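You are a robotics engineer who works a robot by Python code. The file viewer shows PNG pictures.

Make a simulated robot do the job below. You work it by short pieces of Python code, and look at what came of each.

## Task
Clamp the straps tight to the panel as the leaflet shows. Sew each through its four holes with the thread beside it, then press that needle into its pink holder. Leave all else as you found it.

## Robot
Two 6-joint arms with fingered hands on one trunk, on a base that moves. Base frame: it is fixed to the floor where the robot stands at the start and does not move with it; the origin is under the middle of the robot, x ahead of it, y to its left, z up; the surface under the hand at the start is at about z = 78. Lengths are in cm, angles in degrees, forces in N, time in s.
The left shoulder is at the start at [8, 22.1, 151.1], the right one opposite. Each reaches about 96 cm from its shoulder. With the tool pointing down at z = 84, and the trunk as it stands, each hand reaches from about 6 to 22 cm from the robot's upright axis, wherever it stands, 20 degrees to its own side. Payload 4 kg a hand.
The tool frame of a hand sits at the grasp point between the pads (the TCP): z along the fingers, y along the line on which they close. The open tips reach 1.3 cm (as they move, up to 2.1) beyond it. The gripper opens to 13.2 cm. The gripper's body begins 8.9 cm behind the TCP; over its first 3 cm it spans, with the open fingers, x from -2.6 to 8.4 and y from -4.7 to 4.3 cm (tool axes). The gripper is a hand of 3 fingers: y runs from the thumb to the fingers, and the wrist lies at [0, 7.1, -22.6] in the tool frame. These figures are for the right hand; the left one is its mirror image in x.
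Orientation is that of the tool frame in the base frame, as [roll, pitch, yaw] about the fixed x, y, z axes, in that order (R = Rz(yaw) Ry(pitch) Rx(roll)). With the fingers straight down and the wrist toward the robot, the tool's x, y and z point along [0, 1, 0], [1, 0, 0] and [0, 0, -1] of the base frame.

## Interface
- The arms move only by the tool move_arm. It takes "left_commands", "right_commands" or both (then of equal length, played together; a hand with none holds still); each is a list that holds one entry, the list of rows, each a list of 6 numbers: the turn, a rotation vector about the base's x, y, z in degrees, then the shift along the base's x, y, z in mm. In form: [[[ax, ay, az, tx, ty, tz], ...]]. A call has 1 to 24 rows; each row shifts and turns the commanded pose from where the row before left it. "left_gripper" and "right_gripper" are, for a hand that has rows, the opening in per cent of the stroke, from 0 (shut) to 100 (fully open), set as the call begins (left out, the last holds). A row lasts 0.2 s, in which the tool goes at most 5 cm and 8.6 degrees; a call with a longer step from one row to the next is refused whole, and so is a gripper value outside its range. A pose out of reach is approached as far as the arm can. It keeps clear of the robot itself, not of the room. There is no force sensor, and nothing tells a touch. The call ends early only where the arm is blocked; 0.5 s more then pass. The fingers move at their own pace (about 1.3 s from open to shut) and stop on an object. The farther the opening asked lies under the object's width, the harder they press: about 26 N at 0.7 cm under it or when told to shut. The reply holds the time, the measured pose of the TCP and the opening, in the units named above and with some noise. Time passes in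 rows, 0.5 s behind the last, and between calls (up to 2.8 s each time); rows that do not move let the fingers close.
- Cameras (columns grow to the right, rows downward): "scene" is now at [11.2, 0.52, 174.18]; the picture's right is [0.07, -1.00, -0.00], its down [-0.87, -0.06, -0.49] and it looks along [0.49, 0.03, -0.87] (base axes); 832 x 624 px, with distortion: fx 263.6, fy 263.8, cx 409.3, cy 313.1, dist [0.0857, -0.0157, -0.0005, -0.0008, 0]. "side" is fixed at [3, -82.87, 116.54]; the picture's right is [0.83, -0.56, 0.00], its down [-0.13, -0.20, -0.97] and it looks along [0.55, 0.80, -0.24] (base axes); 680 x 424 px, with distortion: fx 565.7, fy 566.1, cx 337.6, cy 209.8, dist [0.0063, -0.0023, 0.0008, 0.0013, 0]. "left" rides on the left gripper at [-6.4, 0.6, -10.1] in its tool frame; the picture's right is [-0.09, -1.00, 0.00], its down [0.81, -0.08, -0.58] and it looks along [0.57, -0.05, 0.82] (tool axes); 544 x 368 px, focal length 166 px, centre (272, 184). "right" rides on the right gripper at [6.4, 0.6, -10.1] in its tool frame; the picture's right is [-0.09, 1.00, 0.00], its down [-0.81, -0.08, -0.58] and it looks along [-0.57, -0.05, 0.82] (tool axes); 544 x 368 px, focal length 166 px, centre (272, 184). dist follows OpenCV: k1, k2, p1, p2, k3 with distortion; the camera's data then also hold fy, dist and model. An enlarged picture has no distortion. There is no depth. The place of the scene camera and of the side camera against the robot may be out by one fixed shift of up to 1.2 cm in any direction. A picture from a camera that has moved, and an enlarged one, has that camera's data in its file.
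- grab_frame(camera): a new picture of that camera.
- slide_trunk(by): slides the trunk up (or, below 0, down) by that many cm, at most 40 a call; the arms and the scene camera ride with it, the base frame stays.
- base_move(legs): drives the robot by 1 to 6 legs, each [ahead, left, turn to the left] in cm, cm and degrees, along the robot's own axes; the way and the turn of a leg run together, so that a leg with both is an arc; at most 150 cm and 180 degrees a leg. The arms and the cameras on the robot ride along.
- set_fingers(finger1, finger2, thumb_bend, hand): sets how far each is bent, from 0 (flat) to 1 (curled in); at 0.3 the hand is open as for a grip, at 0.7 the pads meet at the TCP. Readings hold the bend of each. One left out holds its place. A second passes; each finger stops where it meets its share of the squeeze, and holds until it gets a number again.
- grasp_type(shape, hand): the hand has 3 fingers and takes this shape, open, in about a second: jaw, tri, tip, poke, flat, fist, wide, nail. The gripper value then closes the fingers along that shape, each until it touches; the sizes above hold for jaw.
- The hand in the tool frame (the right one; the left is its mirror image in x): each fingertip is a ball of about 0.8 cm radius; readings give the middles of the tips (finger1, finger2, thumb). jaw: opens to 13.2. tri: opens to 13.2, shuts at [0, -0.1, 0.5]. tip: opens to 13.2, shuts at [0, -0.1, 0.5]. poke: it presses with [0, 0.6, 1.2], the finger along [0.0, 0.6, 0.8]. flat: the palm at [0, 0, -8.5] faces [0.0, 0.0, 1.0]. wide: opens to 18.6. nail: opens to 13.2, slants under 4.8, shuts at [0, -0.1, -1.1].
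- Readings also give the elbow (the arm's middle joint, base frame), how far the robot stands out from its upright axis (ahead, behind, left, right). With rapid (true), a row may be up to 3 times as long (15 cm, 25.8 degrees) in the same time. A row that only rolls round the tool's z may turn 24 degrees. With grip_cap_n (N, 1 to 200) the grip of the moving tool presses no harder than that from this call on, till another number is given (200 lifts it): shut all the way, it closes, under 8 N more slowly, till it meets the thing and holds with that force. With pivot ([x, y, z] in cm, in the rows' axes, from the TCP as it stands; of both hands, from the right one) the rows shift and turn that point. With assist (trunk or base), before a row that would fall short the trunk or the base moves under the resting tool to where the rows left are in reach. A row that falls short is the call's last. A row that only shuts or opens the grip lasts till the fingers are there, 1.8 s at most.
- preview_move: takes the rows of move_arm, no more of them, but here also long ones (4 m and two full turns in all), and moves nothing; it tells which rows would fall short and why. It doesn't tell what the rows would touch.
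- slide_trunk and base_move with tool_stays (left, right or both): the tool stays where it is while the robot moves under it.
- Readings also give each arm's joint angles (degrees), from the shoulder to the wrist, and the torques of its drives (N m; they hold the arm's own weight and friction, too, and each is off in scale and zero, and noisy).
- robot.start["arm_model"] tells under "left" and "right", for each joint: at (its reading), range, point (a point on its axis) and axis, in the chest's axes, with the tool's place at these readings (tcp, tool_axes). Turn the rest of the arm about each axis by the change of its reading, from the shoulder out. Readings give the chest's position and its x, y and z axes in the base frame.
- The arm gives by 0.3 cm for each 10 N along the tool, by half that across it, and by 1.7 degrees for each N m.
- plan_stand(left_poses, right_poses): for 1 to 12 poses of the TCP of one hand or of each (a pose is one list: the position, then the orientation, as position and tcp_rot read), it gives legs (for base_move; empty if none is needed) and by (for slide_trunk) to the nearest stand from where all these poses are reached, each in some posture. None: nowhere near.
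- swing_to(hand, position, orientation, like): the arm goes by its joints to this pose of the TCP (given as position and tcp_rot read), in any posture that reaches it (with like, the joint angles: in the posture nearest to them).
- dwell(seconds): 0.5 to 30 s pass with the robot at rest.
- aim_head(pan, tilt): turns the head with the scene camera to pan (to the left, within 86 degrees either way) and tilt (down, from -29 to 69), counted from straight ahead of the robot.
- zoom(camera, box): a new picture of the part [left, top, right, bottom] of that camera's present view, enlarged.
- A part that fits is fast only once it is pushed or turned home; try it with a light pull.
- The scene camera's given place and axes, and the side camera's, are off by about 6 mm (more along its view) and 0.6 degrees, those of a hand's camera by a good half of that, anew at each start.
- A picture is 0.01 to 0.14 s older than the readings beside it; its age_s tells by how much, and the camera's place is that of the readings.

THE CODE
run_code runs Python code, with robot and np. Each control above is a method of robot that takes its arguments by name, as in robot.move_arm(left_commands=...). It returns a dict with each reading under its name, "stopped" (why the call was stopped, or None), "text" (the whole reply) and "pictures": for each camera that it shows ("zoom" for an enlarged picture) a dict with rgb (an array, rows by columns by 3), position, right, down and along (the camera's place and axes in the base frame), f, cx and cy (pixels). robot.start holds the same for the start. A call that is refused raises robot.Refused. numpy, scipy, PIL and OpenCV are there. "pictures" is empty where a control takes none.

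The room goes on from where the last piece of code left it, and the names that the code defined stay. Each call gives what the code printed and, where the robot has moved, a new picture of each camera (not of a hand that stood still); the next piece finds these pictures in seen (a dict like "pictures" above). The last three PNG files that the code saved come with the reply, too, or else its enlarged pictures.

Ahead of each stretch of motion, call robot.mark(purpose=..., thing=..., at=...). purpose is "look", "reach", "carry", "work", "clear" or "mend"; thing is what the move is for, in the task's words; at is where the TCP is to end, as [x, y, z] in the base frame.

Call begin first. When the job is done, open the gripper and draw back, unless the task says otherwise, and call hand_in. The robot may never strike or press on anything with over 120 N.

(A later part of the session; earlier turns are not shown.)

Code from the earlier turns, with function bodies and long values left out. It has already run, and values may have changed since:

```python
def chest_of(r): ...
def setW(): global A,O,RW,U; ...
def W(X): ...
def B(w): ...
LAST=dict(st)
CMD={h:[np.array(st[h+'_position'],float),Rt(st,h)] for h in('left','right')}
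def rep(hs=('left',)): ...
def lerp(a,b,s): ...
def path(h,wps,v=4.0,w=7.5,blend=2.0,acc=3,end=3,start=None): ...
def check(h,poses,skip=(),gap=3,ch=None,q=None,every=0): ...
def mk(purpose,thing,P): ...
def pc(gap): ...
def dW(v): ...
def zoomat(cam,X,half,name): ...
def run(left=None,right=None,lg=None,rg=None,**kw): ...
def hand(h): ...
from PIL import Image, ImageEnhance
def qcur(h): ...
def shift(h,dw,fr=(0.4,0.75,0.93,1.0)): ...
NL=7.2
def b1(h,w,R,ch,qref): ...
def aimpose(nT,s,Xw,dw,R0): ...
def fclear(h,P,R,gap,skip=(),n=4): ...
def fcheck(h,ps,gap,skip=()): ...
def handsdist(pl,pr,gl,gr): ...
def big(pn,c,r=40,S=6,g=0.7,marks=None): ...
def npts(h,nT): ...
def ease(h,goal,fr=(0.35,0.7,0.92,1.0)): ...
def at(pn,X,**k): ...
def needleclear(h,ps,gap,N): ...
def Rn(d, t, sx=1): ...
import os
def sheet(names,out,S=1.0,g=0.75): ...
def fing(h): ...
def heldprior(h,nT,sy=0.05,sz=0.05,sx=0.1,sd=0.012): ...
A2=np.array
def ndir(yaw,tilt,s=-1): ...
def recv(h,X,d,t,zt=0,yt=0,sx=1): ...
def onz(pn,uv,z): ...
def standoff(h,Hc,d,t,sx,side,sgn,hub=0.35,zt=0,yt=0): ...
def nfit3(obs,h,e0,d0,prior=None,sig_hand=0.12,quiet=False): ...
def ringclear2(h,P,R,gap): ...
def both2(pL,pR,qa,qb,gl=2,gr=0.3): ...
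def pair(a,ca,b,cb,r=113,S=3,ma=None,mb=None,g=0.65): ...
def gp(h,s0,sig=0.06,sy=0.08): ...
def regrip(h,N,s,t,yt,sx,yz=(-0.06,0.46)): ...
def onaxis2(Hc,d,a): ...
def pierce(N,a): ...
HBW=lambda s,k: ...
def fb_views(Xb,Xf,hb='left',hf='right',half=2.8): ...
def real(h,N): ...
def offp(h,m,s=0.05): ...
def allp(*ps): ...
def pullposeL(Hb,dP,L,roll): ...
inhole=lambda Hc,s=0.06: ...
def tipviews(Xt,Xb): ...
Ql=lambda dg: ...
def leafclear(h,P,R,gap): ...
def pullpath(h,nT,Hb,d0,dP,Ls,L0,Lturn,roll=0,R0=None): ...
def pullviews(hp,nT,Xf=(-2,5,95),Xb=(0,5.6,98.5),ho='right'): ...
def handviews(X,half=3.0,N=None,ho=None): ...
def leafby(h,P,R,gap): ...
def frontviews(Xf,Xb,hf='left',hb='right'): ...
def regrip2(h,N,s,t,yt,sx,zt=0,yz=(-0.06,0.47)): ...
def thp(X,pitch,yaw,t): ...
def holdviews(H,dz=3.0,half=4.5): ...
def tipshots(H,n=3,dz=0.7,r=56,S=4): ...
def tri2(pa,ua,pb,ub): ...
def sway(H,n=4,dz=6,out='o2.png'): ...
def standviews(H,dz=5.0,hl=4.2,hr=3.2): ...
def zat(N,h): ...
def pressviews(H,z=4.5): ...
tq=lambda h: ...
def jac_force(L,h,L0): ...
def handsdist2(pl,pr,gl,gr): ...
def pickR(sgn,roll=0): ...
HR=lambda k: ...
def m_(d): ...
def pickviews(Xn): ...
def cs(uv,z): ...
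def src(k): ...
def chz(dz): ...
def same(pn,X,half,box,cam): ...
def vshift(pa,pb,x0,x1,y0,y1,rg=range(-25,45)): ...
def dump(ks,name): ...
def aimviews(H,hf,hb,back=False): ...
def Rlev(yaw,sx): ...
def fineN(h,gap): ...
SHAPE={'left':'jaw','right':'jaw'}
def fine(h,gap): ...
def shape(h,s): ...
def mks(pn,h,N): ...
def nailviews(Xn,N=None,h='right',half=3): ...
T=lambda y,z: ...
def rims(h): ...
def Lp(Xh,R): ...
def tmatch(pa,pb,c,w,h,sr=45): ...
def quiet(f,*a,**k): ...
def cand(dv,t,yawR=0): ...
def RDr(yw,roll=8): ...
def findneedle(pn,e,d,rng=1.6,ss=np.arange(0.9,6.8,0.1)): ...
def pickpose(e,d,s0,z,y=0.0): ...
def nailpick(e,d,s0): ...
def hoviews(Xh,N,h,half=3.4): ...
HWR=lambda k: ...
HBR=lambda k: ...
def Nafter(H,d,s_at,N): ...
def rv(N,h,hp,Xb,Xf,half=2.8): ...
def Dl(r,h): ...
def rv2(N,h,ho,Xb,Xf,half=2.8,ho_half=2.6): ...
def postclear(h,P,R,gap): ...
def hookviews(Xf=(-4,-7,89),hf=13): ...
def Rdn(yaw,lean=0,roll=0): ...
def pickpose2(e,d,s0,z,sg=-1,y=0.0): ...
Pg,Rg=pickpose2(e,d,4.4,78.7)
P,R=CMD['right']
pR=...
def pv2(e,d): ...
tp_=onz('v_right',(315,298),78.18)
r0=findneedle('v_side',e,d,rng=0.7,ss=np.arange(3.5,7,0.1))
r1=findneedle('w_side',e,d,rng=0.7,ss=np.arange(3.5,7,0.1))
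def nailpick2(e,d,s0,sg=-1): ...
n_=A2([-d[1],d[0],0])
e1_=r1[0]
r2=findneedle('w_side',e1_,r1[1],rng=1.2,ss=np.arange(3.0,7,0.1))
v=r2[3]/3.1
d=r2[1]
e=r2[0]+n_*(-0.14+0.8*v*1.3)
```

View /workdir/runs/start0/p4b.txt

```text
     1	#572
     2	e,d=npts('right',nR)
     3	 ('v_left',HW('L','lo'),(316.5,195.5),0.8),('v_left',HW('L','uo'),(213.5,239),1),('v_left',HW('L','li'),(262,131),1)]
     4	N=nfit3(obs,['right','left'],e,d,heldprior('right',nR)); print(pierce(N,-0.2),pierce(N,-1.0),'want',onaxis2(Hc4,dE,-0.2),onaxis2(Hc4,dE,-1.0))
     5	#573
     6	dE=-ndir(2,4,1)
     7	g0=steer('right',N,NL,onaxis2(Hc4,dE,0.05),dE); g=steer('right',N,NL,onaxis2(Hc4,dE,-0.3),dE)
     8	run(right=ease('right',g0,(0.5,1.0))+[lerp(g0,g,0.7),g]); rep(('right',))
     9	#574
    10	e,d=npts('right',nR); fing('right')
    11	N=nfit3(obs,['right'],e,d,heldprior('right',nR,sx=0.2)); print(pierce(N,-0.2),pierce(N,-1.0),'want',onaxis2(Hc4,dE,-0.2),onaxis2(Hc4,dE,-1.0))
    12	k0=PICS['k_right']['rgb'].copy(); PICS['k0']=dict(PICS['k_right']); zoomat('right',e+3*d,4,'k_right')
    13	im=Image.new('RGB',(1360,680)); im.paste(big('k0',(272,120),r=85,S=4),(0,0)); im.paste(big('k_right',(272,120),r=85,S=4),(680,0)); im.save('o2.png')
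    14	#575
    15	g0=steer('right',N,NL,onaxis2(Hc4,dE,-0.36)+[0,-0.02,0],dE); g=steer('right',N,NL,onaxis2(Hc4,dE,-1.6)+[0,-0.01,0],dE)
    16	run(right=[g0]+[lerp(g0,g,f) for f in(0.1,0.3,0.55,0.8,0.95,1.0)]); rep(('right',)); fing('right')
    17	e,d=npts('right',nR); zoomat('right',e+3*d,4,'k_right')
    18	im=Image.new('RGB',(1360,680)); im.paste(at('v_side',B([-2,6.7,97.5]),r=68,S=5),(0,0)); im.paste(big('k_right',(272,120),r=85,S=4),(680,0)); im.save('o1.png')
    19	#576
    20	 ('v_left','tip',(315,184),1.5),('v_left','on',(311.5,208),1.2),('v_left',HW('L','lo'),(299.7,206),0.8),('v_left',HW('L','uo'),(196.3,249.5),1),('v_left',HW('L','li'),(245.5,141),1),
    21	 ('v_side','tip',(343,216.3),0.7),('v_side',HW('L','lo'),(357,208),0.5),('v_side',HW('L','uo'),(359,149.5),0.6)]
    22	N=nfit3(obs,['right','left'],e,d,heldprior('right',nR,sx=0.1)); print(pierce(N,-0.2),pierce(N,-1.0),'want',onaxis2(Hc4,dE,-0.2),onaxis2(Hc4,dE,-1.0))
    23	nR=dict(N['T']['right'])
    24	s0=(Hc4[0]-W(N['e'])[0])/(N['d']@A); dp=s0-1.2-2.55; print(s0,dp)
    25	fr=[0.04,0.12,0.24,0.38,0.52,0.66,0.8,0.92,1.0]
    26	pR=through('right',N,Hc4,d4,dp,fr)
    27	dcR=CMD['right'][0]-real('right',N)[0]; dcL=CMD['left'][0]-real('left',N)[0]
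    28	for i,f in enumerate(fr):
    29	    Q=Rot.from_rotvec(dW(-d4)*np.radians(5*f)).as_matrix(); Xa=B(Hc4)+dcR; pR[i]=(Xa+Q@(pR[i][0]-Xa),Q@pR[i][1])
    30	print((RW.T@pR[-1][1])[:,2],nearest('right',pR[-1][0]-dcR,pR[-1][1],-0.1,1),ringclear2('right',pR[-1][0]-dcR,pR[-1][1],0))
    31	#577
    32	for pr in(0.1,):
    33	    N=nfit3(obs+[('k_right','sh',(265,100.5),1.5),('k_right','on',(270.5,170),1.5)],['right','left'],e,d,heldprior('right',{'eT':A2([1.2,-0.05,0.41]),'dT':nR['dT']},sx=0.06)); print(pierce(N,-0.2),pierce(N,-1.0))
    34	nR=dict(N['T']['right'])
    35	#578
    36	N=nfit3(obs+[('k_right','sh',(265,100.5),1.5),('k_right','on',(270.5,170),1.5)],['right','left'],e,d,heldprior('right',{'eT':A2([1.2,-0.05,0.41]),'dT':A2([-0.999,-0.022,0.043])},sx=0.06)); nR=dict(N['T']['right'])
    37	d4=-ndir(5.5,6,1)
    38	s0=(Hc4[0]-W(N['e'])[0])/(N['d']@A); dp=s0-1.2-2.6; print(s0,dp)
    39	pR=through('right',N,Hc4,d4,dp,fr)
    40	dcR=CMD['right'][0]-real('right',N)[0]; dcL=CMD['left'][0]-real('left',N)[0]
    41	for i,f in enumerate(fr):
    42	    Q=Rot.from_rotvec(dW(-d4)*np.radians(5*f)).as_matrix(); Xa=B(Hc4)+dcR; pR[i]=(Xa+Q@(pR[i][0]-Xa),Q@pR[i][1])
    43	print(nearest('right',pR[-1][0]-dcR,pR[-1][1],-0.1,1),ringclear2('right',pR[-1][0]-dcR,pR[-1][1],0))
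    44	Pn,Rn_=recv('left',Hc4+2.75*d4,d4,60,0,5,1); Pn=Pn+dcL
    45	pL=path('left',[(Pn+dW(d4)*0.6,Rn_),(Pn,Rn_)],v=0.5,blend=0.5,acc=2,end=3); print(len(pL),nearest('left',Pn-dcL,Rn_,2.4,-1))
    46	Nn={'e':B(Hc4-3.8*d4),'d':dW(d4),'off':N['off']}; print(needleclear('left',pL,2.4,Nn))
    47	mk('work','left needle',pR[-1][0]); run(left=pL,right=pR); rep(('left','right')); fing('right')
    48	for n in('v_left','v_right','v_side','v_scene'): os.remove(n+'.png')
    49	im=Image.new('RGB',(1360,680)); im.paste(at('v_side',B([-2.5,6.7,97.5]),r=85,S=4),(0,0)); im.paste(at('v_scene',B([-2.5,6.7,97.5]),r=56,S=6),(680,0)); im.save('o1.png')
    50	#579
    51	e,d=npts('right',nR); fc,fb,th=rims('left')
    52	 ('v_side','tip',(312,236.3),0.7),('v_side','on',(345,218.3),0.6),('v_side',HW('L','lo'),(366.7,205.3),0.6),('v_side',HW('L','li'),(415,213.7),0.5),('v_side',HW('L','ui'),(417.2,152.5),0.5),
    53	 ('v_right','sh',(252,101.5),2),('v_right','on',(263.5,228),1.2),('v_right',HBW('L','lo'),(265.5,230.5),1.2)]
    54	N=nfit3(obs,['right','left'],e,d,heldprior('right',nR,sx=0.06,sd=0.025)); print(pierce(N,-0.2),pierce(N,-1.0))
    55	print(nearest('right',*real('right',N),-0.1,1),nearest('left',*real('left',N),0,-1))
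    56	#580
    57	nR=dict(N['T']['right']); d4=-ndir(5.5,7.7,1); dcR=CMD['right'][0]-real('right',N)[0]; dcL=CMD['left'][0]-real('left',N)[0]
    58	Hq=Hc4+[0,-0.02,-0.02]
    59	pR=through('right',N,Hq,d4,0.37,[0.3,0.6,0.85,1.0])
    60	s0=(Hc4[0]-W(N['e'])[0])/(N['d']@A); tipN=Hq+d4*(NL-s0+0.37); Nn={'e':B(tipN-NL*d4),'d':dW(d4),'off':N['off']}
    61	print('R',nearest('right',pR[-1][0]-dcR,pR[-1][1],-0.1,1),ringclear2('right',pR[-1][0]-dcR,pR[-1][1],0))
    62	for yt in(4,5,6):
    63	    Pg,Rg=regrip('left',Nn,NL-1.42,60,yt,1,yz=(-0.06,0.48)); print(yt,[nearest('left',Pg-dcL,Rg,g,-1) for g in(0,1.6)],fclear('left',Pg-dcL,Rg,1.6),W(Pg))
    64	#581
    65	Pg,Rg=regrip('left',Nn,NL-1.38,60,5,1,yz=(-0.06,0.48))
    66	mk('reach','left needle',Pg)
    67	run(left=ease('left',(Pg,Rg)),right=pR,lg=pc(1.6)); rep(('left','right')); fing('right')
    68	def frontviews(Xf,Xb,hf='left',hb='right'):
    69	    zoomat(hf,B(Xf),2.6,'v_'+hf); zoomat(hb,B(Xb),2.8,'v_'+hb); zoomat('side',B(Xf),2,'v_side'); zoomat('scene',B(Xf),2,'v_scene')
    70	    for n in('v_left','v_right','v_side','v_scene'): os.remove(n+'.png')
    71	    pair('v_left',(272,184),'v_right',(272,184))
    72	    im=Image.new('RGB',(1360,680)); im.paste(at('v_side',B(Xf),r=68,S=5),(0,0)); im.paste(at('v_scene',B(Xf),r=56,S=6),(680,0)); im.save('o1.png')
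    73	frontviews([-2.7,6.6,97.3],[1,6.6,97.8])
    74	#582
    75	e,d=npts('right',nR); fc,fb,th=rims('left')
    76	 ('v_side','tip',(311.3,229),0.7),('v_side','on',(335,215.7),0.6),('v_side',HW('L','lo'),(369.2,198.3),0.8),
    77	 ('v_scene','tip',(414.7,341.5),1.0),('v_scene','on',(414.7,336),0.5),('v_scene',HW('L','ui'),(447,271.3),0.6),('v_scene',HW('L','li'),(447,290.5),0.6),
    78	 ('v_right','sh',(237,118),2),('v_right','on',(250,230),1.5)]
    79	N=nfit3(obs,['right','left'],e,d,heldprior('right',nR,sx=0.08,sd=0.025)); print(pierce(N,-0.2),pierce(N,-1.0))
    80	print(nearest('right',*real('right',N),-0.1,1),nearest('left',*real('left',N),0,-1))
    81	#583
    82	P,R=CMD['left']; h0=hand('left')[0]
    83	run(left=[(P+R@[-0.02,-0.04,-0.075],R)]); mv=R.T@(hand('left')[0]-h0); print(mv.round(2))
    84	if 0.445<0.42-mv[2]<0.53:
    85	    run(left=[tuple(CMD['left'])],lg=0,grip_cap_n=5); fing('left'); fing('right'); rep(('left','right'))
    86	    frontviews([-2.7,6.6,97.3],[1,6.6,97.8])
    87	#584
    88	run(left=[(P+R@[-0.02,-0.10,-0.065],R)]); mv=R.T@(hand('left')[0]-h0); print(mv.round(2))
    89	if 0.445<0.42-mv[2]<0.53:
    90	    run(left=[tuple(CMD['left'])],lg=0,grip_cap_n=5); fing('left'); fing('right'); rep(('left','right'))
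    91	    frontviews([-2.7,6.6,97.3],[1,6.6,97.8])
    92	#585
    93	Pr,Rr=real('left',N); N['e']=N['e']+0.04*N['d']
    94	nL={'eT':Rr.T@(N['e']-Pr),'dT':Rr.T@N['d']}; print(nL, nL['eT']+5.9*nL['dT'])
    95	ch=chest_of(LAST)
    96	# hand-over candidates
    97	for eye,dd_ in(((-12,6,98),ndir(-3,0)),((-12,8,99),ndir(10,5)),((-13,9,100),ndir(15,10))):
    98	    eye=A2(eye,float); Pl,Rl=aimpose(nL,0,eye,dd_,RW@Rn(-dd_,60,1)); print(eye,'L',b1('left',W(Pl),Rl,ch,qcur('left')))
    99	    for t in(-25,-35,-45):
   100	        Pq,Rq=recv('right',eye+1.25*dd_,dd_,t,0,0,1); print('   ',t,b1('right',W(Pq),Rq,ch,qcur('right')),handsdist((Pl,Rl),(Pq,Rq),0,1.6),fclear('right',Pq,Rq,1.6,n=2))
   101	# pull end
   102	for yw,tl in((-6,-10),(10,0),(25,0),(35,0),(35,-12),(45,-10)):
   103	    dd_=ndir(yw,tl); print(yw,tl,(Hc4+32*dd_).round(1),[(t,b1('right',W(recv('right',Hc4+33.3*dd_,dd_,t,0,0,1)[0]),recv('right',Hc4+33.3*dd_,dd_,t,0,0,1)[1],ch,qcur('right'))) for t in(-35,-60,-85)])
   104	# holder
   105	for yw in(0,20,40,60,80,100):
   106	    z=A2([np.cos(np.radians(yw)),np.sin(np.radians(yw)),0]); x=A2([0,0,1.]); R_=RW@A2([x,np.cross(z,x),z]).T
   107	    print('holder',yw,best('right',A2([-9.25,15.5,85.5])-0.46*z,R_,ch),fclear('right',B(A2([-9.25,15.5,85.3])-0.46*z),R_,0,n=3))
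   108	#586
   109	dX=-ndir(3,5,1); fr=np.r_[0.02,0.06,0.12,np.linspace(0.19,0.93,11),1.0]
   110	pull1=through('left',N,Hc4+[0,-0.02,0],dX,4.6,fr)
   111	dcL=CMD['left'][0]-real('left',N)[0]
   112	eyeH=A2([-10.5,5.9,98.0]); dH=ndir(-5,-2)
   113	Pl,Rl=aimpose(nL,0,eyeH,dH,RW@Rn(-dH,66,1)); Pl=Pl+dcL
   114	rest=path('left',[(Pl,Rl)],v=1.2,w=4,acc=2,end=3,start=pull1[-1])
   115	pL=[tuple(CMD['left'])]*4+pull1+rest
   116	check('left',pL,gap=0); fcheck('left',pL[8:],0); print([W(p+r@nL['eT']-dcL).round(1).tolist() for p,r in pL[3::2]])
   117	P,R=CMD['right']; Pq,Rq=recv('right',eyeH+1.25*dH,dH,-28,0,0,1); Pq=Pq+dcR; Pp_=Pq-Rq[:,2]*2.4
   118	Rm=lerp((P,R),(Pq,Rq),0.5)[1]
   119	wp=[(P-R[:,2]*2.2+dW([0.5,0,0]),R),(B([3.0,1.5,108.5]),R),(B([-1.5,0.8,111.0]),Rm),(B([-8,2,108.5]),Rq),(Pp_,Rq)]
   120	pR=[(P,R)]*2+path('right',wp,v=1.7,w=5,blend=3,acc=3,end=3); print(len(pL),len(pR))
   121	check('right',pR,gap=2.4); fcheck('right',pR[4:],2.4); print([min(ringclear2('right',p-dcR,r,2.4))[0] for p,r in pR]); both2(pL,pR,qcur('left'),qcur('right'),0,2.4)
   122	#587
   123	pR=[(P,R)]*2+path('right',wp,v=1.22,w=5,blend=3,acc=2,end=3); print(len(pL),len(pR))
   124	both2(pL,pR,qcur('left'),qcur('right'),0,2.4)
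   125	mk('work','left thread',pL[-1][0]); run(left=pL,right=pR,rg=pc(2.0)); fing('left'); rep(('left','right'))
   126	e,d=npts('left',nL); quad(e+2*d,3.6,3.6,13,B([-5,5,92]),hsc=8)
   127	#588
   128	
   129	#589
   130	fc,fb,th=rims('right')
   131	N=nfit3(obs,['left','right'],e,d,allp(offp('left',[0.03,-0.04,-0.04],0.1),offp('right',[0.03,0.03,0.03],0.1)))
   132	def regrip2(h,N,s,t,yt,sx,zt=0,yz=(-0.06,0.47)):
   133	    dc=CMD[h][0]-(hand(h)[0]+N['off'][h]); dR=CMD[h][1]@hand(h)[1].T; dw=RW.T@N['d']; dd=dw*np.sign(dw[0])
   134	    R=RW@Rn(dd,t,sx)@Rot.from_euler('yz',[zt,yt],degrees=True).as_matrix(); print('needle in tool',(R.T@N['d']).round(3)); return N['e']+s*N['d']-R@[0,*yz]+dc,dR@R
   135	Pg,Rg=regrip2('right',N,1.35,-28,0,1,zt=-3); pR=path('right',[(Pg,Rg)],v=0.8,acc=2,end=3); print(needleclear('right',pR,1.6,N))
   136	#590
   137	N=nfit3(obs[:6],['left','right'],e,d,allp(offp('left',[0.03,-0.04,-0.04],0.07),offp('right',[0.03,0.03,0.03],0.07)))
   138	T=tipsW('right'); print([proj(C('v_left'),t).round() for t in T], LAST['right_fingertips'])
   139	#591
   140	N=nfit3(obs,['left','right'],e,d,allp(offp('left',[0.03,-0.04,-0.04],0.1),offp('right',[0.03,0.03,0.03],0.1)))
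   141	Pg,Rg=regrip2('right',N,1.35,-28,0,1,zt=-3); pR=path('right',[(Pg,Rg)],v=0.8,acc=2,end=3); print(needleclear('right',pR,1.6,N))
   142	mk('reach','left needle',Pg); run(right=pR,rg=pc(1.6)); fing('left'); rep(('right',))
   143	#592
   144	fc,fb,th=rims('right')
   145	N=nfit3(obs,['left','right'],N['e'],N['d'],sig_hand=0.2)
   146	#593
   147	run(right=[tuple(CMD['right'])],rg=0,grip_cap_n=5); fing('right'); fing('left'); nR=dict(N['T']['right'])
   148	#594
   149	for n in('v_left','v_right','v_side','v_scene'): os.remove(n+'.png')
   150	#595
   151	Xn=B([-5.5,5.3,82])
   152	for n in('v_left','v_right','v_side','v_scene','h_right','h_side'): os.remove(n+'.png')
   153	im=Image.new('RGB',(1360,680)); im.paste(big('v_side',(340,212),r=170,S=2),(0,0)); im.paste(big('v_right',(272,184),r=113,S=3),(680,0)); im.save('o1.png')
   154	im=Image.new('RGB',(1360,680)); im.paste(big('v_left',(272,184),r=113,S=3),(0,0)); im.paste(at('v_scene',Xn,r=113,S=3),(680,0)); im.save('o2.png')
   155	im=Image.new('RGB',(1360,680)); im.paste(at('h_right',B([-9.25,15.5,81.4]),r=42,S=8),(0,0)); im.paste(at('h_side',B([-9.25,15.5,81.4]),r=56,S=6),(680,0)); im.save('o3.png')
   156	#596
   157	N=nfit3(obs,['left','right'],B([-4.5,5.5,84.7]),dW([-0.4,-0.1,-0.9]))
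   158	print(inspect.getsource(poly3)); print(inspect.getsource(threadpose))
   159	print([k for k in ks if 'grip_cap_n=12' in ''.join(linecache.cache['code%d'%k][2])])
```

```python
obs=[('b_right','eye',(312/1.25,(481-440)*368/440),2),('b_right','sh',(318/1.25,(523-440)*368/440),2),('b_right','tip',(347/1.25,(772-440)*368/440),2),('b_side','tip',(919-680,(650-440)*424/440),1.5),('b_side','on',(1000-680,(624-440)*424/440),1.5)]
nR={'eT':A2([4.35,-0.15,-0.3]),'dT':A2([-1.,0,0])}; e,d=npts('right',nR); N=nfit3(obs,['right'],e,d,heldprior('right',nR,sx=0.5,sy=0.2,sz=0.1,sd=0.05)); nR=dict(N['T']['right'])
H2=HR('li'); ch=chest_of(LAST); SHAPE['right']='jaw'
for yaw,tilt in((-2,5),(-5,6),(-5,8),(0,7),(3,7)):
    d=-ndir(yaw,tilt,1); print(yaw,tilt,'L',[(t,standoff('left',H2,d,t,-1,1,-1,yt=yt)[0],ringclear2('left',*recv('left',H2-2.4*d,d,t,0,yt,-1),0)) for t in(28,38) for yt in(2,)],'R',[(t,yt,standoff('right',H2,d,t,-1,-1,-1,yt=yt)[0]) for t in(-50,-60) for yt in(-5,)])
SHAPE['right']='nail'
dE=-ndir(-2,5,1)
for t in(22,28,34):
    P,R=recv('left',onaxis2(H2,dE,0.4)-(NL-1.33)*dE,dE,t,0,0,-1); print(t,leafby('left',P,R,0),b1('left',W(P),R,ch,qcur('left')))
dH=-ndir(-3,8,1); tipH=A2([1.1,-5.0,103.3])
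for tR,tL in((-65,32),(-75,32),(-75,40),(-85,40)):
    PRh,RRh=aimpose(nR,NL,tipH,dH,RW@Rn(-dH,tR,1)); PLh,RLh=recv('left',tipH-(NL-1.35)*dH,dH,tL,0,0,-1)
    print(tR,tL,handsdist2((PLh,RLh),(PRh,RRh),-0.2,-0.6),handsdist2((PLh,RLh),(PRh,RRh),1.25,-0.6),b1('right',W(PRh),RRh,ch,qcur('right')),b1('left',W(PLh),RLh,ch,qcur('left')),leafclear('right',PRh,RRh,0),leafclear('left',PLh,RLh,1.3),fclear('right',PRh,RRh,0,skip=('leaflet',),n=2))
```

```text
eye [ -3.8  -27.69  79.22] tip [-10.63 -25.4   79.25] dir [-0.948, 0.318, 0.004] 
  offs L [-0. -0.  0.] R [ 0.03 -0.05  0.02] side [-0.01  0.01 -0.  ] scene [0. 0. 0.] 
  res [ 0.2 -0.3 -0.2 -0.   0.1  0.  -0.1  0.1 -0.1 -2.8  0.1 -0.4  0.   0.1  0. ]
   right tool: s at thumb 2.95 (from tip 4.25) y,z there [-0.13 -0.34] dir [-1.0, 0.007, 0.002] sd [0.05 0.03 0.07]
-2 5 L [(28, np.float64(2.37), [(0.06, 'palm'), (0.57, 'thumb')]), (38, np.float64(2.36), [(-0.88, 'wrist'), (0.68, 'thumb')])] R [(-50, -5, np.float64(2.32)), (-60, -5, np.float64(2.29))]
-5 6 L [(28, np.float64(2.25), [(0.28, 'palm'), (0.45, 'thumb')]), (38, np.float64(2.25), [(-0.6, 'wrist'), (0.55, 'thumb')])] R [(-50, -5, np.float64(2.32)), (-60, -5, np.float64(2.29))]
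-5 8 L [(28, np.float64(2.24), [(0.04, 'palm'), (0.16, 'thumb')]), (38, np.float64(2.23), [(-0.87, 'wrist'), (0.35, 'thumb')])] R [(-50, -5, np.float64(2.29)), (-60, -5, np.float64(2.26))]
0 7 L [(28, np.float64(2.72), [(-0.35, 'palm'), (0.25, 'thumb')]), (38, np.float64(2.67), [(-1.34, 'wrist'), (0.4, 'thumb')])] R [(-50, -5, np.float64(2.23)), (-60, -5, np.float64(2.22))]
3 7 L [(28, np.float64(3.04), [(-0.61, 'palm'), (0.22, 'thumb')]), (38, np.float64(3.04), [(-1.72, 'palm'), (0.35, 'thumb')])] R [(-50, -5, np.float64(2.2)), (-60, -5, np.float64(2.21))]
22 {'fing': 1.4, 'thumb': 2.8, 'hub': 1.3, 'palm': 6.2, 'box': 11.3, 'cam': 2.6, 'wrist': 7.5} (34, [-12, 36, 58, 61, -81, 94])
28 {'fing': 1.4, 'thumb': 2.8, 'hub': 1.1, 'palm': 5.8, 'box': 11.0, 'cam': 2.2, 'wrist': 6.7} (34, [-10, 36, 55, 68, -81, 90])
34 {'fing': 1.3, 'thumb': 2.9, 'hub': 0.9, 'palm': 5.3, 'box': 10.6, 'cam': 1.7, 'wrist': 5.6} (33, [-8, 37, 51, 74, -82, 85])
-65 32 (-0.82, 'thumb', 'fing') (-0.84, 'thumb', 'thumb') (17, [7, 35, 43, 104, -98, 72]) (30, [-9, 36, 63, 71, -85, 93]) (3.2, 'cam') (3.3, 'hub') [(3.2, 'leaflet', 'cam'), (3.4, 'gR', 'hub')]
-75 32 (-0.71, 'thumb', 'fing') (-0.41, 'thumb', 'thumb') None (30, [-9, 36, 63, 71, -85, 93]) (1.6, 'wrist') (3.3, 'hub') [(1.6, 'leaflet', 'wrist'), (3.4, 'gR', 'hub')]
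-75 40 (-0.63, 'thumb', 'fing') (-0.26, 'thumb', 'fing') None (30, [-7, 37, 58, 80, -85, 87]) (1.6, 'wrist') (3.0, 'hub') [(1.6, 'leaflet', 'wrist'), (3.4, 'gR', 'hub')]
-85 40 (-0.53, 'thumb', 'fing') (-0.2, 'thumb', 'thumb') None (30, [-7, 37, 58, 80, -85, 87]) (-0.9, 'wrist') (3.0, 'hub') [(-0.9, 'leaflet', 'wrist'), (0.2, 'shelf', 'wrist')]
at 1731 s; pictures: none, as the robot has not moved
```

```python
for s0_ in(4.3,4.6):
  nT={'eT':A2([s0_,-0.13,-0.34]),'dT':A2([-1.,0,0])}
  for tR,tL,dH in((-62,34,-ndir(-3,8,1)),(-68,40,-ndir(-3,8,1)),(-70,45,-ndir(-3,12,1))):
    PRh,RRh=aimpose(nT,NL,tipH,dH,RW@Rn(-dH,tR,1)); PLh,RLh=recv('left',tipH-(NL-1.35)*dH,dH,tL,0,0,-1)
    print(s0_,tR,tL,handsdist2((PLh,RLh),(PRh,RRh),-0.2,-0.6),handsdist2((PLh,RLh),(PRh,RRh),1.25,-0.6),b1('right',W(PRh),RRh,ch,qcur('right')),leafclear('right',PRh,RRh,0),ringclear2('left',PLh,RLh,1.3)[0])
P,R=CMD['right']; dv=-R[:,0].copy(); dv[2]=0; dv/=np.linalg.norm(dv); Pd=P.copy(); Pd[2]=77.8
mk('mend','right needle',Pd+dv*1.65); run(right=ease('right',(Pd,R),(0.4,0.8,1.0)))
run(right=[(Pd,R)]+[(Pd+dv*1.65*f+[0,0,z],R) for f,z in((0.1,0.12),(0.5,0.2),(0.9,0.1),(1,0))],rg=pc(0.9)); rep(('right',)); Xn=hand('right')[0]+[0,0,0.4]; zoomat('right',Xn,4.4,'a_right')
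run(right=shift('right',[0,0,-0.15],(0.5,1,1,1)),rg=0,grip_cap_n=6); fing('right'); zoomat('side',Xn,3,'a_side')
P,R=CMD['right']; run(right=[(P-dv*k+[0,0,z],R) for k,z in((0.1,0.08),(0.25,0.17),(0.45,0.3),(0.6,0.6),(0.7,1.0),(0.7,1.5))],rg=0,grip_cap_n=6); fing('right'); Xn=hand('right')[0]+[0,0,0.4]; zoomat('side',Xn,3,'b_side'); zoomat('right',Xn,4.4,'b_right')
[os.remove(n+'.png') for n in('a_right','a_side','b_right','b_side')]
im=Image.new('RGB',(1360,680)); im.paste(big('b_right',(272,184),r=170,S=2,g=0.7),(0,0)); im.paste(at('b_side',Xn,r=170,S=2,g=0.7),(680,0)); im.save('o1.png')
```

```text
4.3 -62 34 (-0.11, 'fing', 'fing') (0.34, 'thumb', 'fing') (18, [7, 31, 53, 101, -97, 76]) (4.6, 'cam') (5.9, 'fing')
4.3 -68 40 (-0.14, 'fing', 'fing') (0.45, 'thumb', 'fing') (15, [7, 33, 44, 106, -100, 71]) (3.9, 'cam') (5.19, 'box')
4.3 -70 45 (-0.15, 'fing', 'fing') (0.52, 'thumb', 'fing') (13, [7, 34, 42, 107, -102, 66]) (4.1, 'wrist') (4.15, 'box')
4.6 -62 34 (-0.02, 'fing', 'fing') (0.6, 'thumb', 'fing') (19, [7, 30, 54, 101, -96, 77]) (4.9, 'cam') (5.9, 'fing')
4.6 -68 40 (-0.04, 'fing', 'fing') (0.63, 'fing', 'fing') (15, [7, 32, 45, 106, -100, 72]) (4.2, 'cam') (5.19, 'box')
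4.6 -70 45 (-0.05, 'fing', 'fing') (0.62, 'fing', 'fing') (13, [7, 33, 43, 107, -102, 67]) (4.3, 'wrist') (4.15, 'box')
right t 1733.9 W [ -7.81 -26.23  78.12] meas-cmd [0.51 0.13 0.32] [ 0.3 -0.2  0.2] gap 1.05 q [ 11.  11.  71.  33. -79.  93.]
right t 1735.8 [[1.24, 0.5, -1.09], [-1.17, 0.5, -1.1], [-0.03, -0.5, -1.37]] D 1.00
right t 1737.5 [[1.24, 0.5, -1.09], [-1.17, 0.5, -1.1], [-0.03, -0.5, -1.37]] D 1.00
at 1737 s; pictures: scene, right, side, o1.png
```

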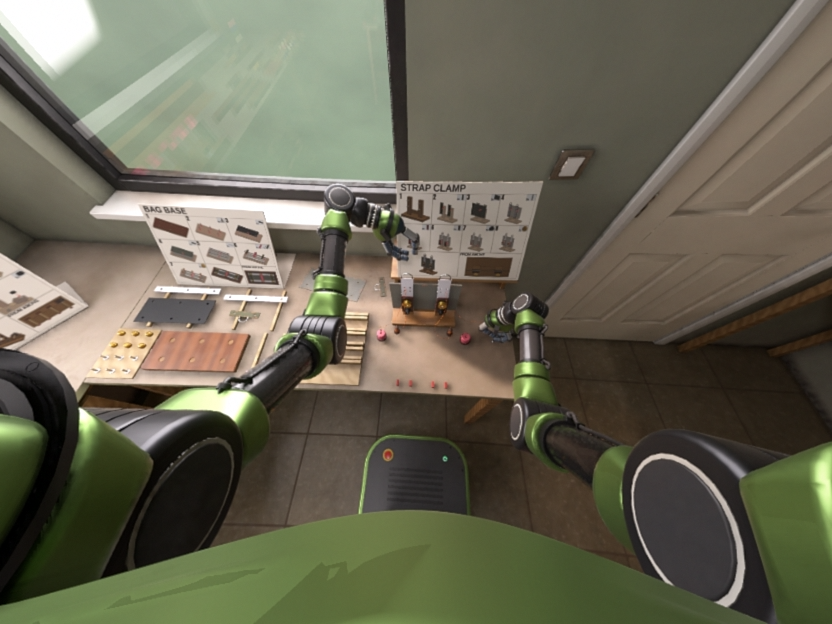

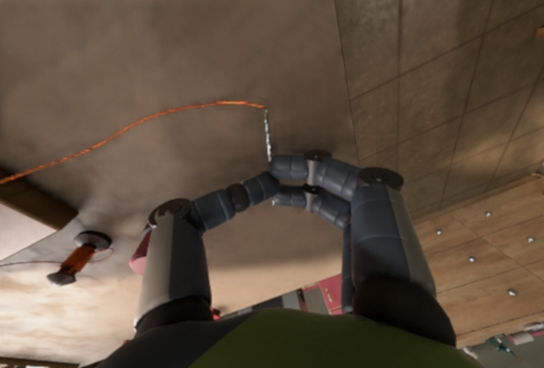

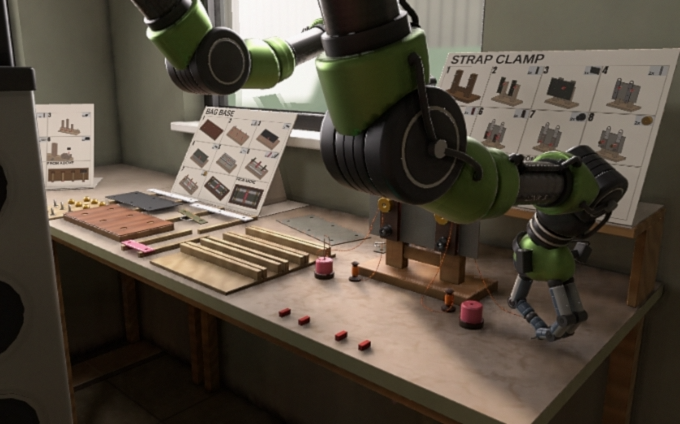

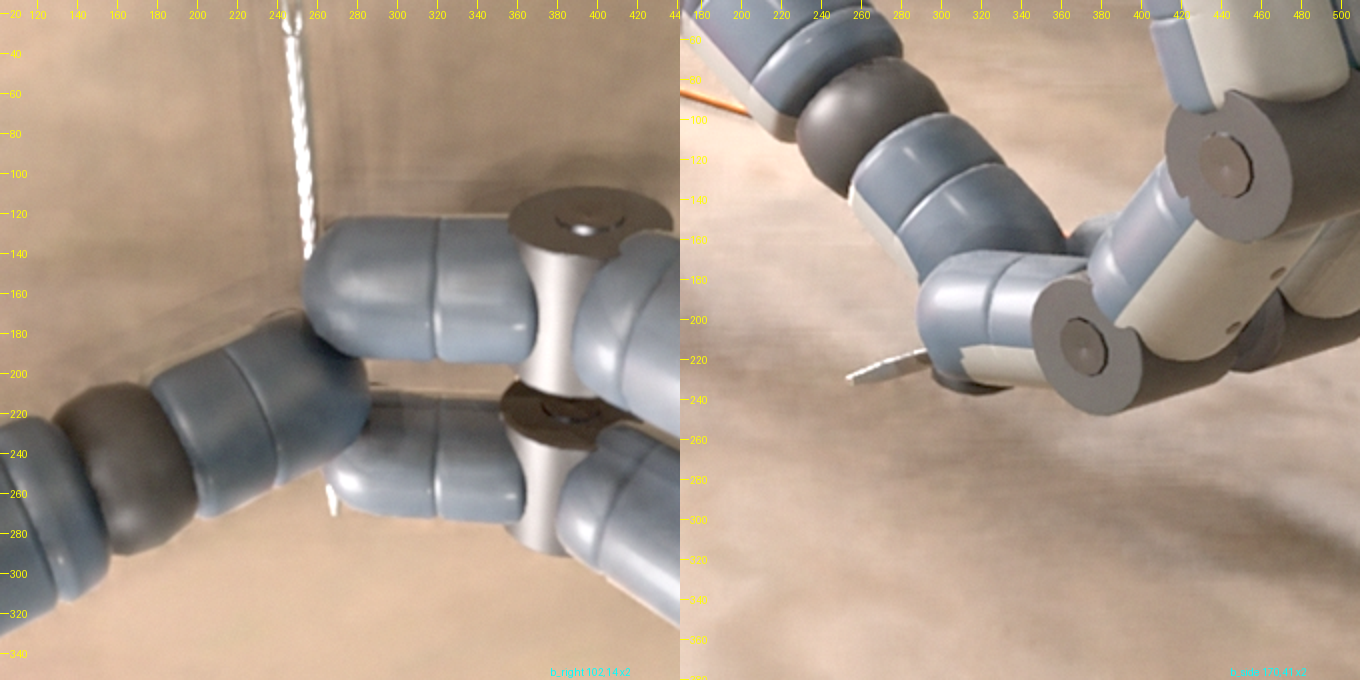

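```python
obs=[('b_right','sh',(248.5,31),2.5),('b_right','on',(255,130),1.5),('b_right','tip',(268,271),1.5),('b_side','tip',(252.5,230),1.5),('b_side','on',(290,217),1.5)]
nR={'eT':A2([4.5,-0.13,-0.33]),'dT':A2([-1.,0,0])}; e,d=npts('right',nR); N=nfit3(obs,['right'],e,d,heldprior('right',nR,sx=0.5,sy=0.1,sz=0.07,sd=0.03)); nR=dict(N['T']['right'])
dH=-ndir(-3,8,1); tipH=A2([1.1,-5.0,103.3]); out=[]
for tR in(-45,-52,-62):
  for tL in(26,34):
    PRh,RRh=aimpose(nR,NL,tipH,dH,RW@Rn(-dH,tR,1)); PLh,RLh=recv('left',tipH-(NL-1.35)*dH,dH,tL,0,0,-1)
    a,b=handsdist2((PLh,RLh),(PRh,RRh),-0.2,-0.6),handsdist2((PLh,RLh),(PRh,RRh),1.25,-0.6); print(tR,tL,a,b); out.append((min(a[0],b[0]-0.2),tR,tL))
_,tR,tL=max(out); print(tR,tL)
PRh,RRh=aimpose(nR,NL,tipH,dH,RW@Rn(-dH,tR,1)); PLh,RLh=recv('left',tipH-(NL-1.35)*dH,dH,tL,0,0,-1); PLw=PLh-RLh[:,2]*2.0
P,R=CMD['right']; Rm=lambda f:lerp((P,R),(PRh,RRh),f)[1]
pR=path('right',[(P+dW([0,0.5,5]),Rm(0.15)),(B([-4,-20,96]),Rm(0.65)),(B([3.3,-13,103.5]),RRh),(PRh,RRh)],v=2.0,w=5,blend=5,acc=4,end=6); check('right',pR,gap=0,skip=('table',)); fcheck('right',pR,-0.5,skip=('table',))
P,R=CMD['left']; pL=path('left',[(PLw-RLh[:,2]*3,RLh),(PLw,RLh)],v=1.2,w=3,blend=2,acc=3,end=5); pL=[(P,R)]*(len(pR)+1-len(pL))+pL; check('left',pL,gap=1.3); both2(pL,pR,qcur('left'),qcur('right'),1.3,0)
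assert min(handsdist(pL[i],pR[min(i,len(pR)-1)],1.3,0)[0] for i in range(len(pL)))>0.3 and abs(nR['eT'][0]-4.5)<0.4 and abs(nR['dT'][2])<0.08
mk('carry','right needle',PRh); run(left=pL,right=pR,rg=0,grip_cap_n=6); rep(('left','right')); fing('right')
e,d=npts('right',nR); N={'e':e,'d':d,'off':{'left':np.zeros(3),'right':np.zeros(3)}}; hoviews(e+2*d,N,'left')
```

```text
eye [ -3.38 -27.8   79.24] tip [-10.14 -25.31  79.37] dir [-0.938, 0.346, 0.017] 
  offs L [-0.  0. -0.] R [ 0.06 -0.08  0.05] side [-0.01  0.01 -0.01] scene [0. 0. 0.] 
  res [-0.6  0.1  0.5  0.2 -0.4 -0.5 -0.8  1.  -0.2 -0.5 -0.7  0.  -0.6 -0.5]
   right tool: s at thumb 4.42 (from tip 2.78) y,z there [-0.22 -0.41] dir [-1.0, -0.017, -0.015] sd [0.05 0.02 0.05]
-45 26 (-0.04, 'fing', 'fing') (0.3, 'thumb', 'fing')
-45 34 (-0.07, 'fing', 'fing') (0.35, 'thumb', 'fing')
-52 26 (-0.06, 'fing', 'fing') (0.34, 'thumb', 'fing')
-52 34 (-0.09, 'fing', 'fing') (0.4, 'thumb', 'fing')
-62 26 (-0.1, 'fing', 'fing') (0.42, 'thumb', 'fing')
-62 34 (-0.13, 'fing', 'fing') (0.49, 'thumb', 'fing')
-45 26
right 24 rows; ikerr 0.0 joint margin (np.float64(14.4), 11, array([  17.,   17.,   82.,   70., -101.,   91.])) max step 4 end q [  4.  27.  70.  85. -91.  87.] 
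   clear [(2.3, 'pan', 'tip', 17), (2.3, 'sR', 'tip', 22), (2.4, 'gR', 'tip', 21), (3.6, 'leaflet', 'cam', 0)]
  fine right [(2.0, 'pan', 'hub', 20), (2.1, 'gR', 'hub', 22), (2.1, 'sR', 'hub', 21), (3.3, 'holdR', 'thumb', 0), (4.7, 'leaflet', 'cam', 0)]
left 25 rows; ikerr 0.0 joint margin (np.float64(18.8), 0, array([  1.,  36.,  71.,  71., -96., 106.])) max step 2 end q [-10.  36.  69.  64. -87.  99.] 
   clear [(4.0, 'sL', 'tip', 0), (4.8, 'leaflet', 'tip', 24), (5.4, 'sR', 'tip', 21), (6.7, 'pan', 'tip', 0)]
arms (np.float64(0.5), 'tip', 'tip') [30.2, 30.2, 30.1, 29.4, 28.8, 28.1, 27.5, 26.4, 25.1, 23.9, 22.6, 21.4, 19.8, 17.9, 15.6, 13.3, 10.8, 8.1, 5.4, 3.1, 1.6, 1.1, 1.0, 0.6, 0.5] 
 hands [30.7, 30.6, 30.2, 29.5, 28.8, 28.1, 27.1, 25.7, 24.4, 23.1, 21.9, 20.7, 19.1, 17.3, 15.1, 12.9, 10.5, 7.8, 5.1, 2.9, 1.5, 1.1, 1.2, 1.0, 1.0]
left t 1743.6 W [  6.78  -4.49 106.33] meas-cmd [ 0.13 -0.38  0.11] [ 0.   0.2 -0.2] gap 1.34 q [-10.  36.  70.  64. -87. 100.]
right t 1743.6 W [  3.95  -4.97 102.89] meas-cmd [ 0.03  0.04 -0.36] [-0.1  0.1  0.1] gap 0.02 q [  4.  26.  71.  85. -91.  87.]
right t 1743.6 [[1.18, 0.57, -1.09], [-1.17, 0.5, -1.1], [0.01, -0.48, -1.31]] D 1.01
at 1744 s; pictures: scene, right, left, side, o2.png, o1.png
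```

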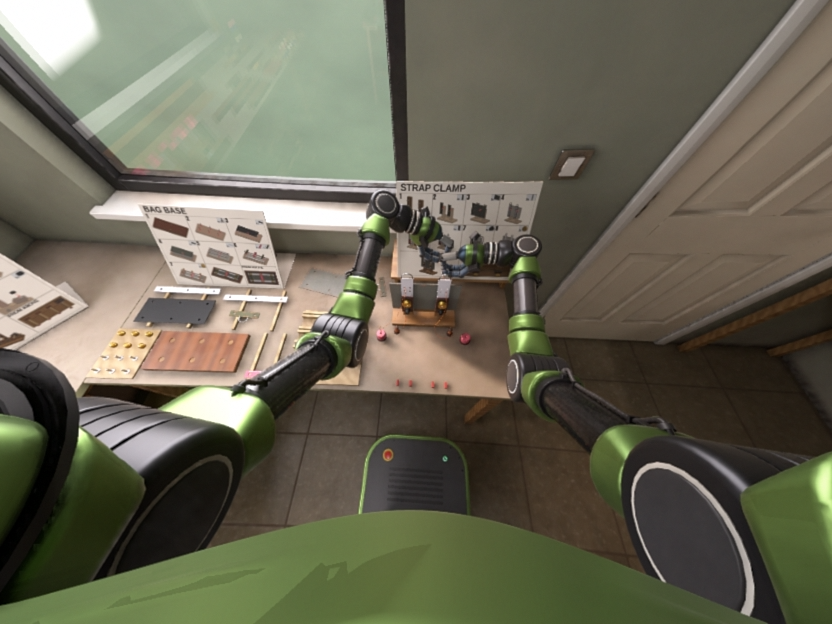

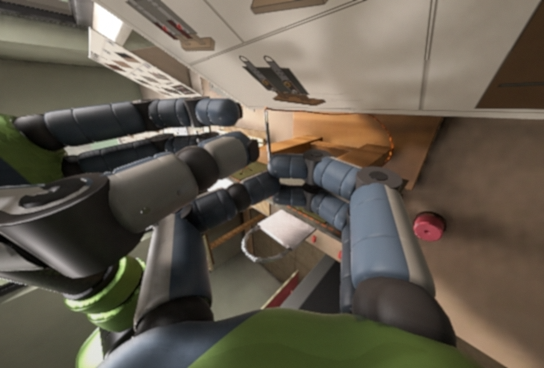

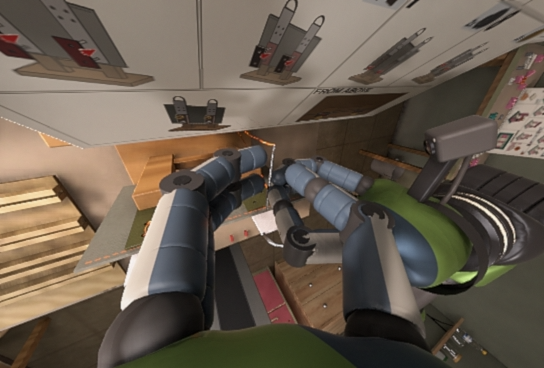

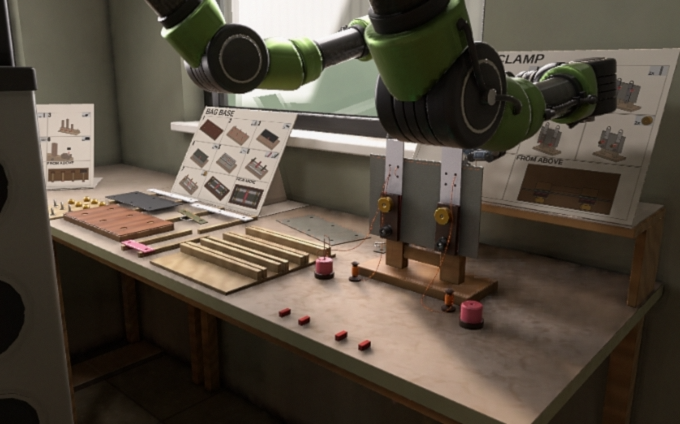

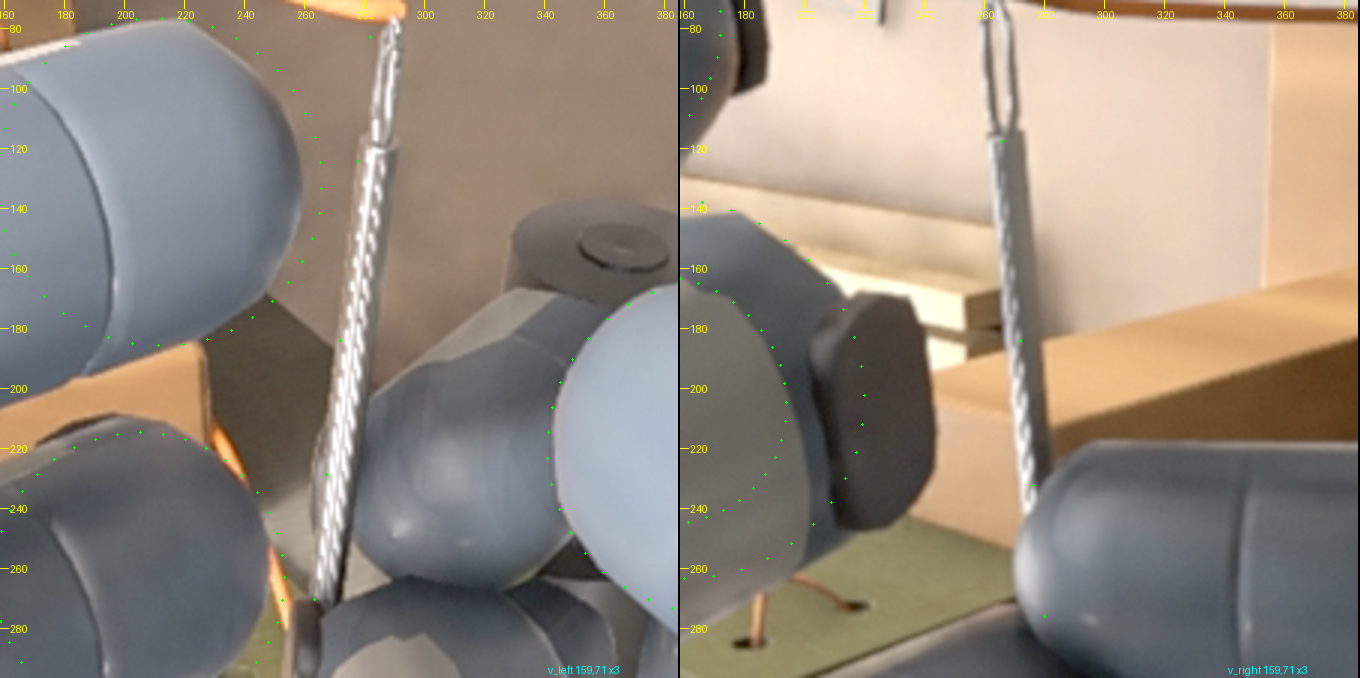

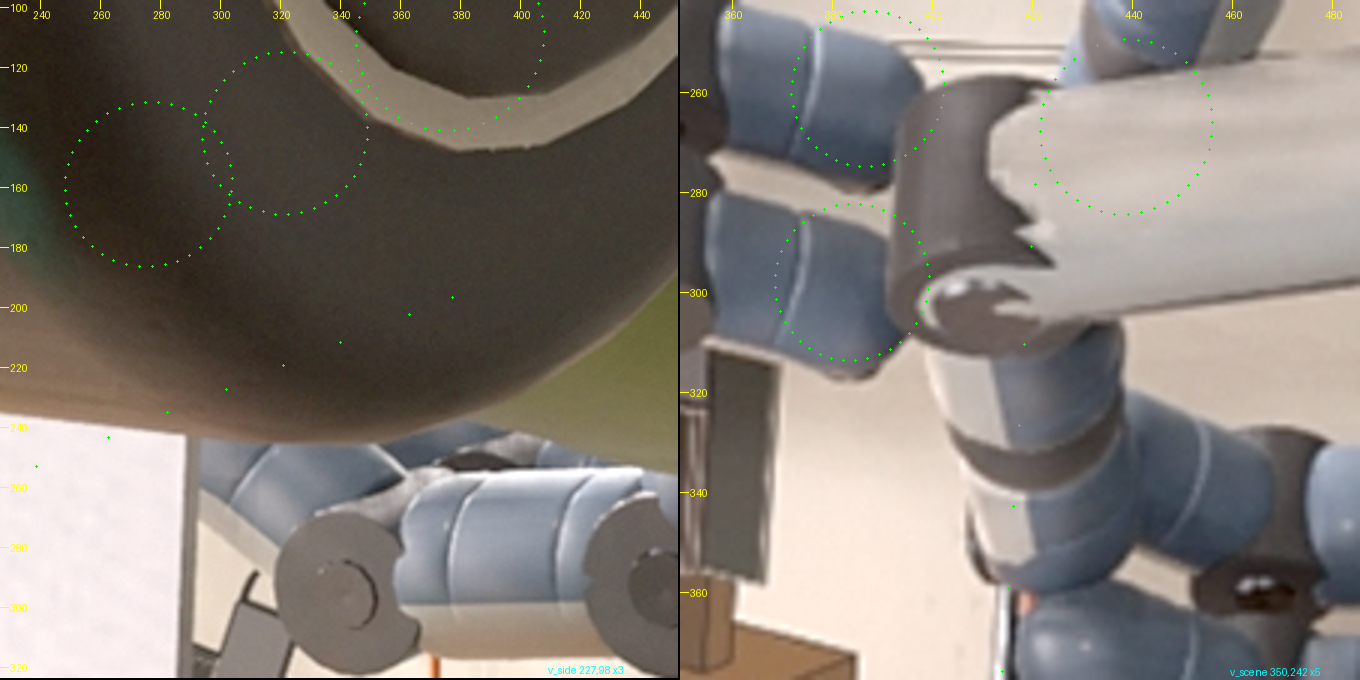

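```python
fc,fb,th=rims('left')
obs=[('v_left','eye',(291,76),1.5),('v_left','sh',(285.3,120.3),1.5),('v_left','on',(276.7,191)),('v_left','on',(267.7,267.7)),('v_right','sh',(267.7,115.3),1.5),('v_right','on',(274.7,191)),('v_right','on',(277,227.7)),('v_right',th,(177.3,142),2.5),('v_scene','on',(414.6,366),1)]
e,d=npts('right',nR); N=nfit3(obs,['right','left'],e,d,heldprior('right',nR,sx=0.08,sy=0.06,sz=0.08,sd=0.03)); nR=dict(N['T']['right'])
Pg,Rg=regrip2('left',N,1.33,27,0,-1,yz=(-0.08,0.52)); dc=CMD['left'][0]-real('left',N)[0]
print(handsdist2((Pg-dc,Rg),real('right',N),1.34,-0.6),handsdist2((Pg-dc,Rg),real('right',N),-0.2,-0.6))
pL=ease('left',(Pg,Rg),(0.25,0.55,0.8,0.95,1.0)); print(needleclear('left',pL,1.34,N))
assert handsdist2((Pg-dc,Rg),real('right',N),1.34,-0.6)[0]>0.1
mk('reach','right needle',Pg); run(left=pL,grip_cap_n=5); rep(('left','right')); fing('right'); fing('left')
def hoviews2(Xh,N,h,half=3.0):
    zoomat('left',Xh,half,'v_left'); zoomat('right',Xh,half,'v_right'); os.remove('v_left.png'); os.remove('v_right.png')
    pair('v_left',(272,184),'v_right',(272,184),ma=mks('v_left',h,N),mb=mks('v_right',h,N))
hoviews2(N['e']+1.6*N['d'],N,'left')
```

```text
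eye [  8.33  -5.39 103.93] tip [  1.21  -4.93 102.93] dir [-0.988, 0.063, -0.138] 
  offs L [-0.03  0.03 -0.05] R [ 0.03 -0.03  0.05] side [ 0. -0. -0.] scene [-0.   -0.01  0.  ] 
  res [-0.3  1.   0.1 -0.7  0.2 -0.   0.3 -0.1 -0.5  0.1  0.4  0.   0.5  0.5 -0.1  0.  -0.3  0.4]
   right tool: s at thumb 4.47 (from tip 2.73) y,z there [-0.2  -0.39] dir [-1.0, -0.025, -0.004] sd [0.03 0.03 0.07]
   left tool: s at thumb 1.29 (from tip 5.91) y,z there [0.26 2.66] dir [1.0, 0.01, -0.002] sd [0.07 0.01 0.15]
needle in tool [ 1. -0. -0.]
(0.39, 'thumb', 'fing') (-0.05, 'fing', 'fing')
[(1.09, 'fing'), (0.72, 'fing'), (0.56, 'fing'), (0.5, 'thumb'), (0.47, 'thumb')]
left t 1744.8 W [  7.01  -5.   104.21] meas-cmd [ 0.15 -0.25  0.05] [-0.1  0.4  0.2] gap 1.34 q [-10.  36.  66.  66. -85.  96.]
right t 1744.8 W [  3.95  -4.98 102.88] meas-cmd [ 0.02  0.03 -0.37] [-0.1  0.1  0.1] gap 0.02 q [  4.  26.  71.  85. -91.  87.]
right t 1744.8 [[1.18, 0.57, -1.09], [-1.17, 0.5, -1.1], [0.01, -0.48, -1.31]] D 1.01
left t 1744.8 [[-1.2, 1.5, 0.51], [1.21, 1.5, 0.56], [-0.03, -1.49, 0.4]] D 2.99
at 1745 s; pictures: scene, left, side, o2.png
```

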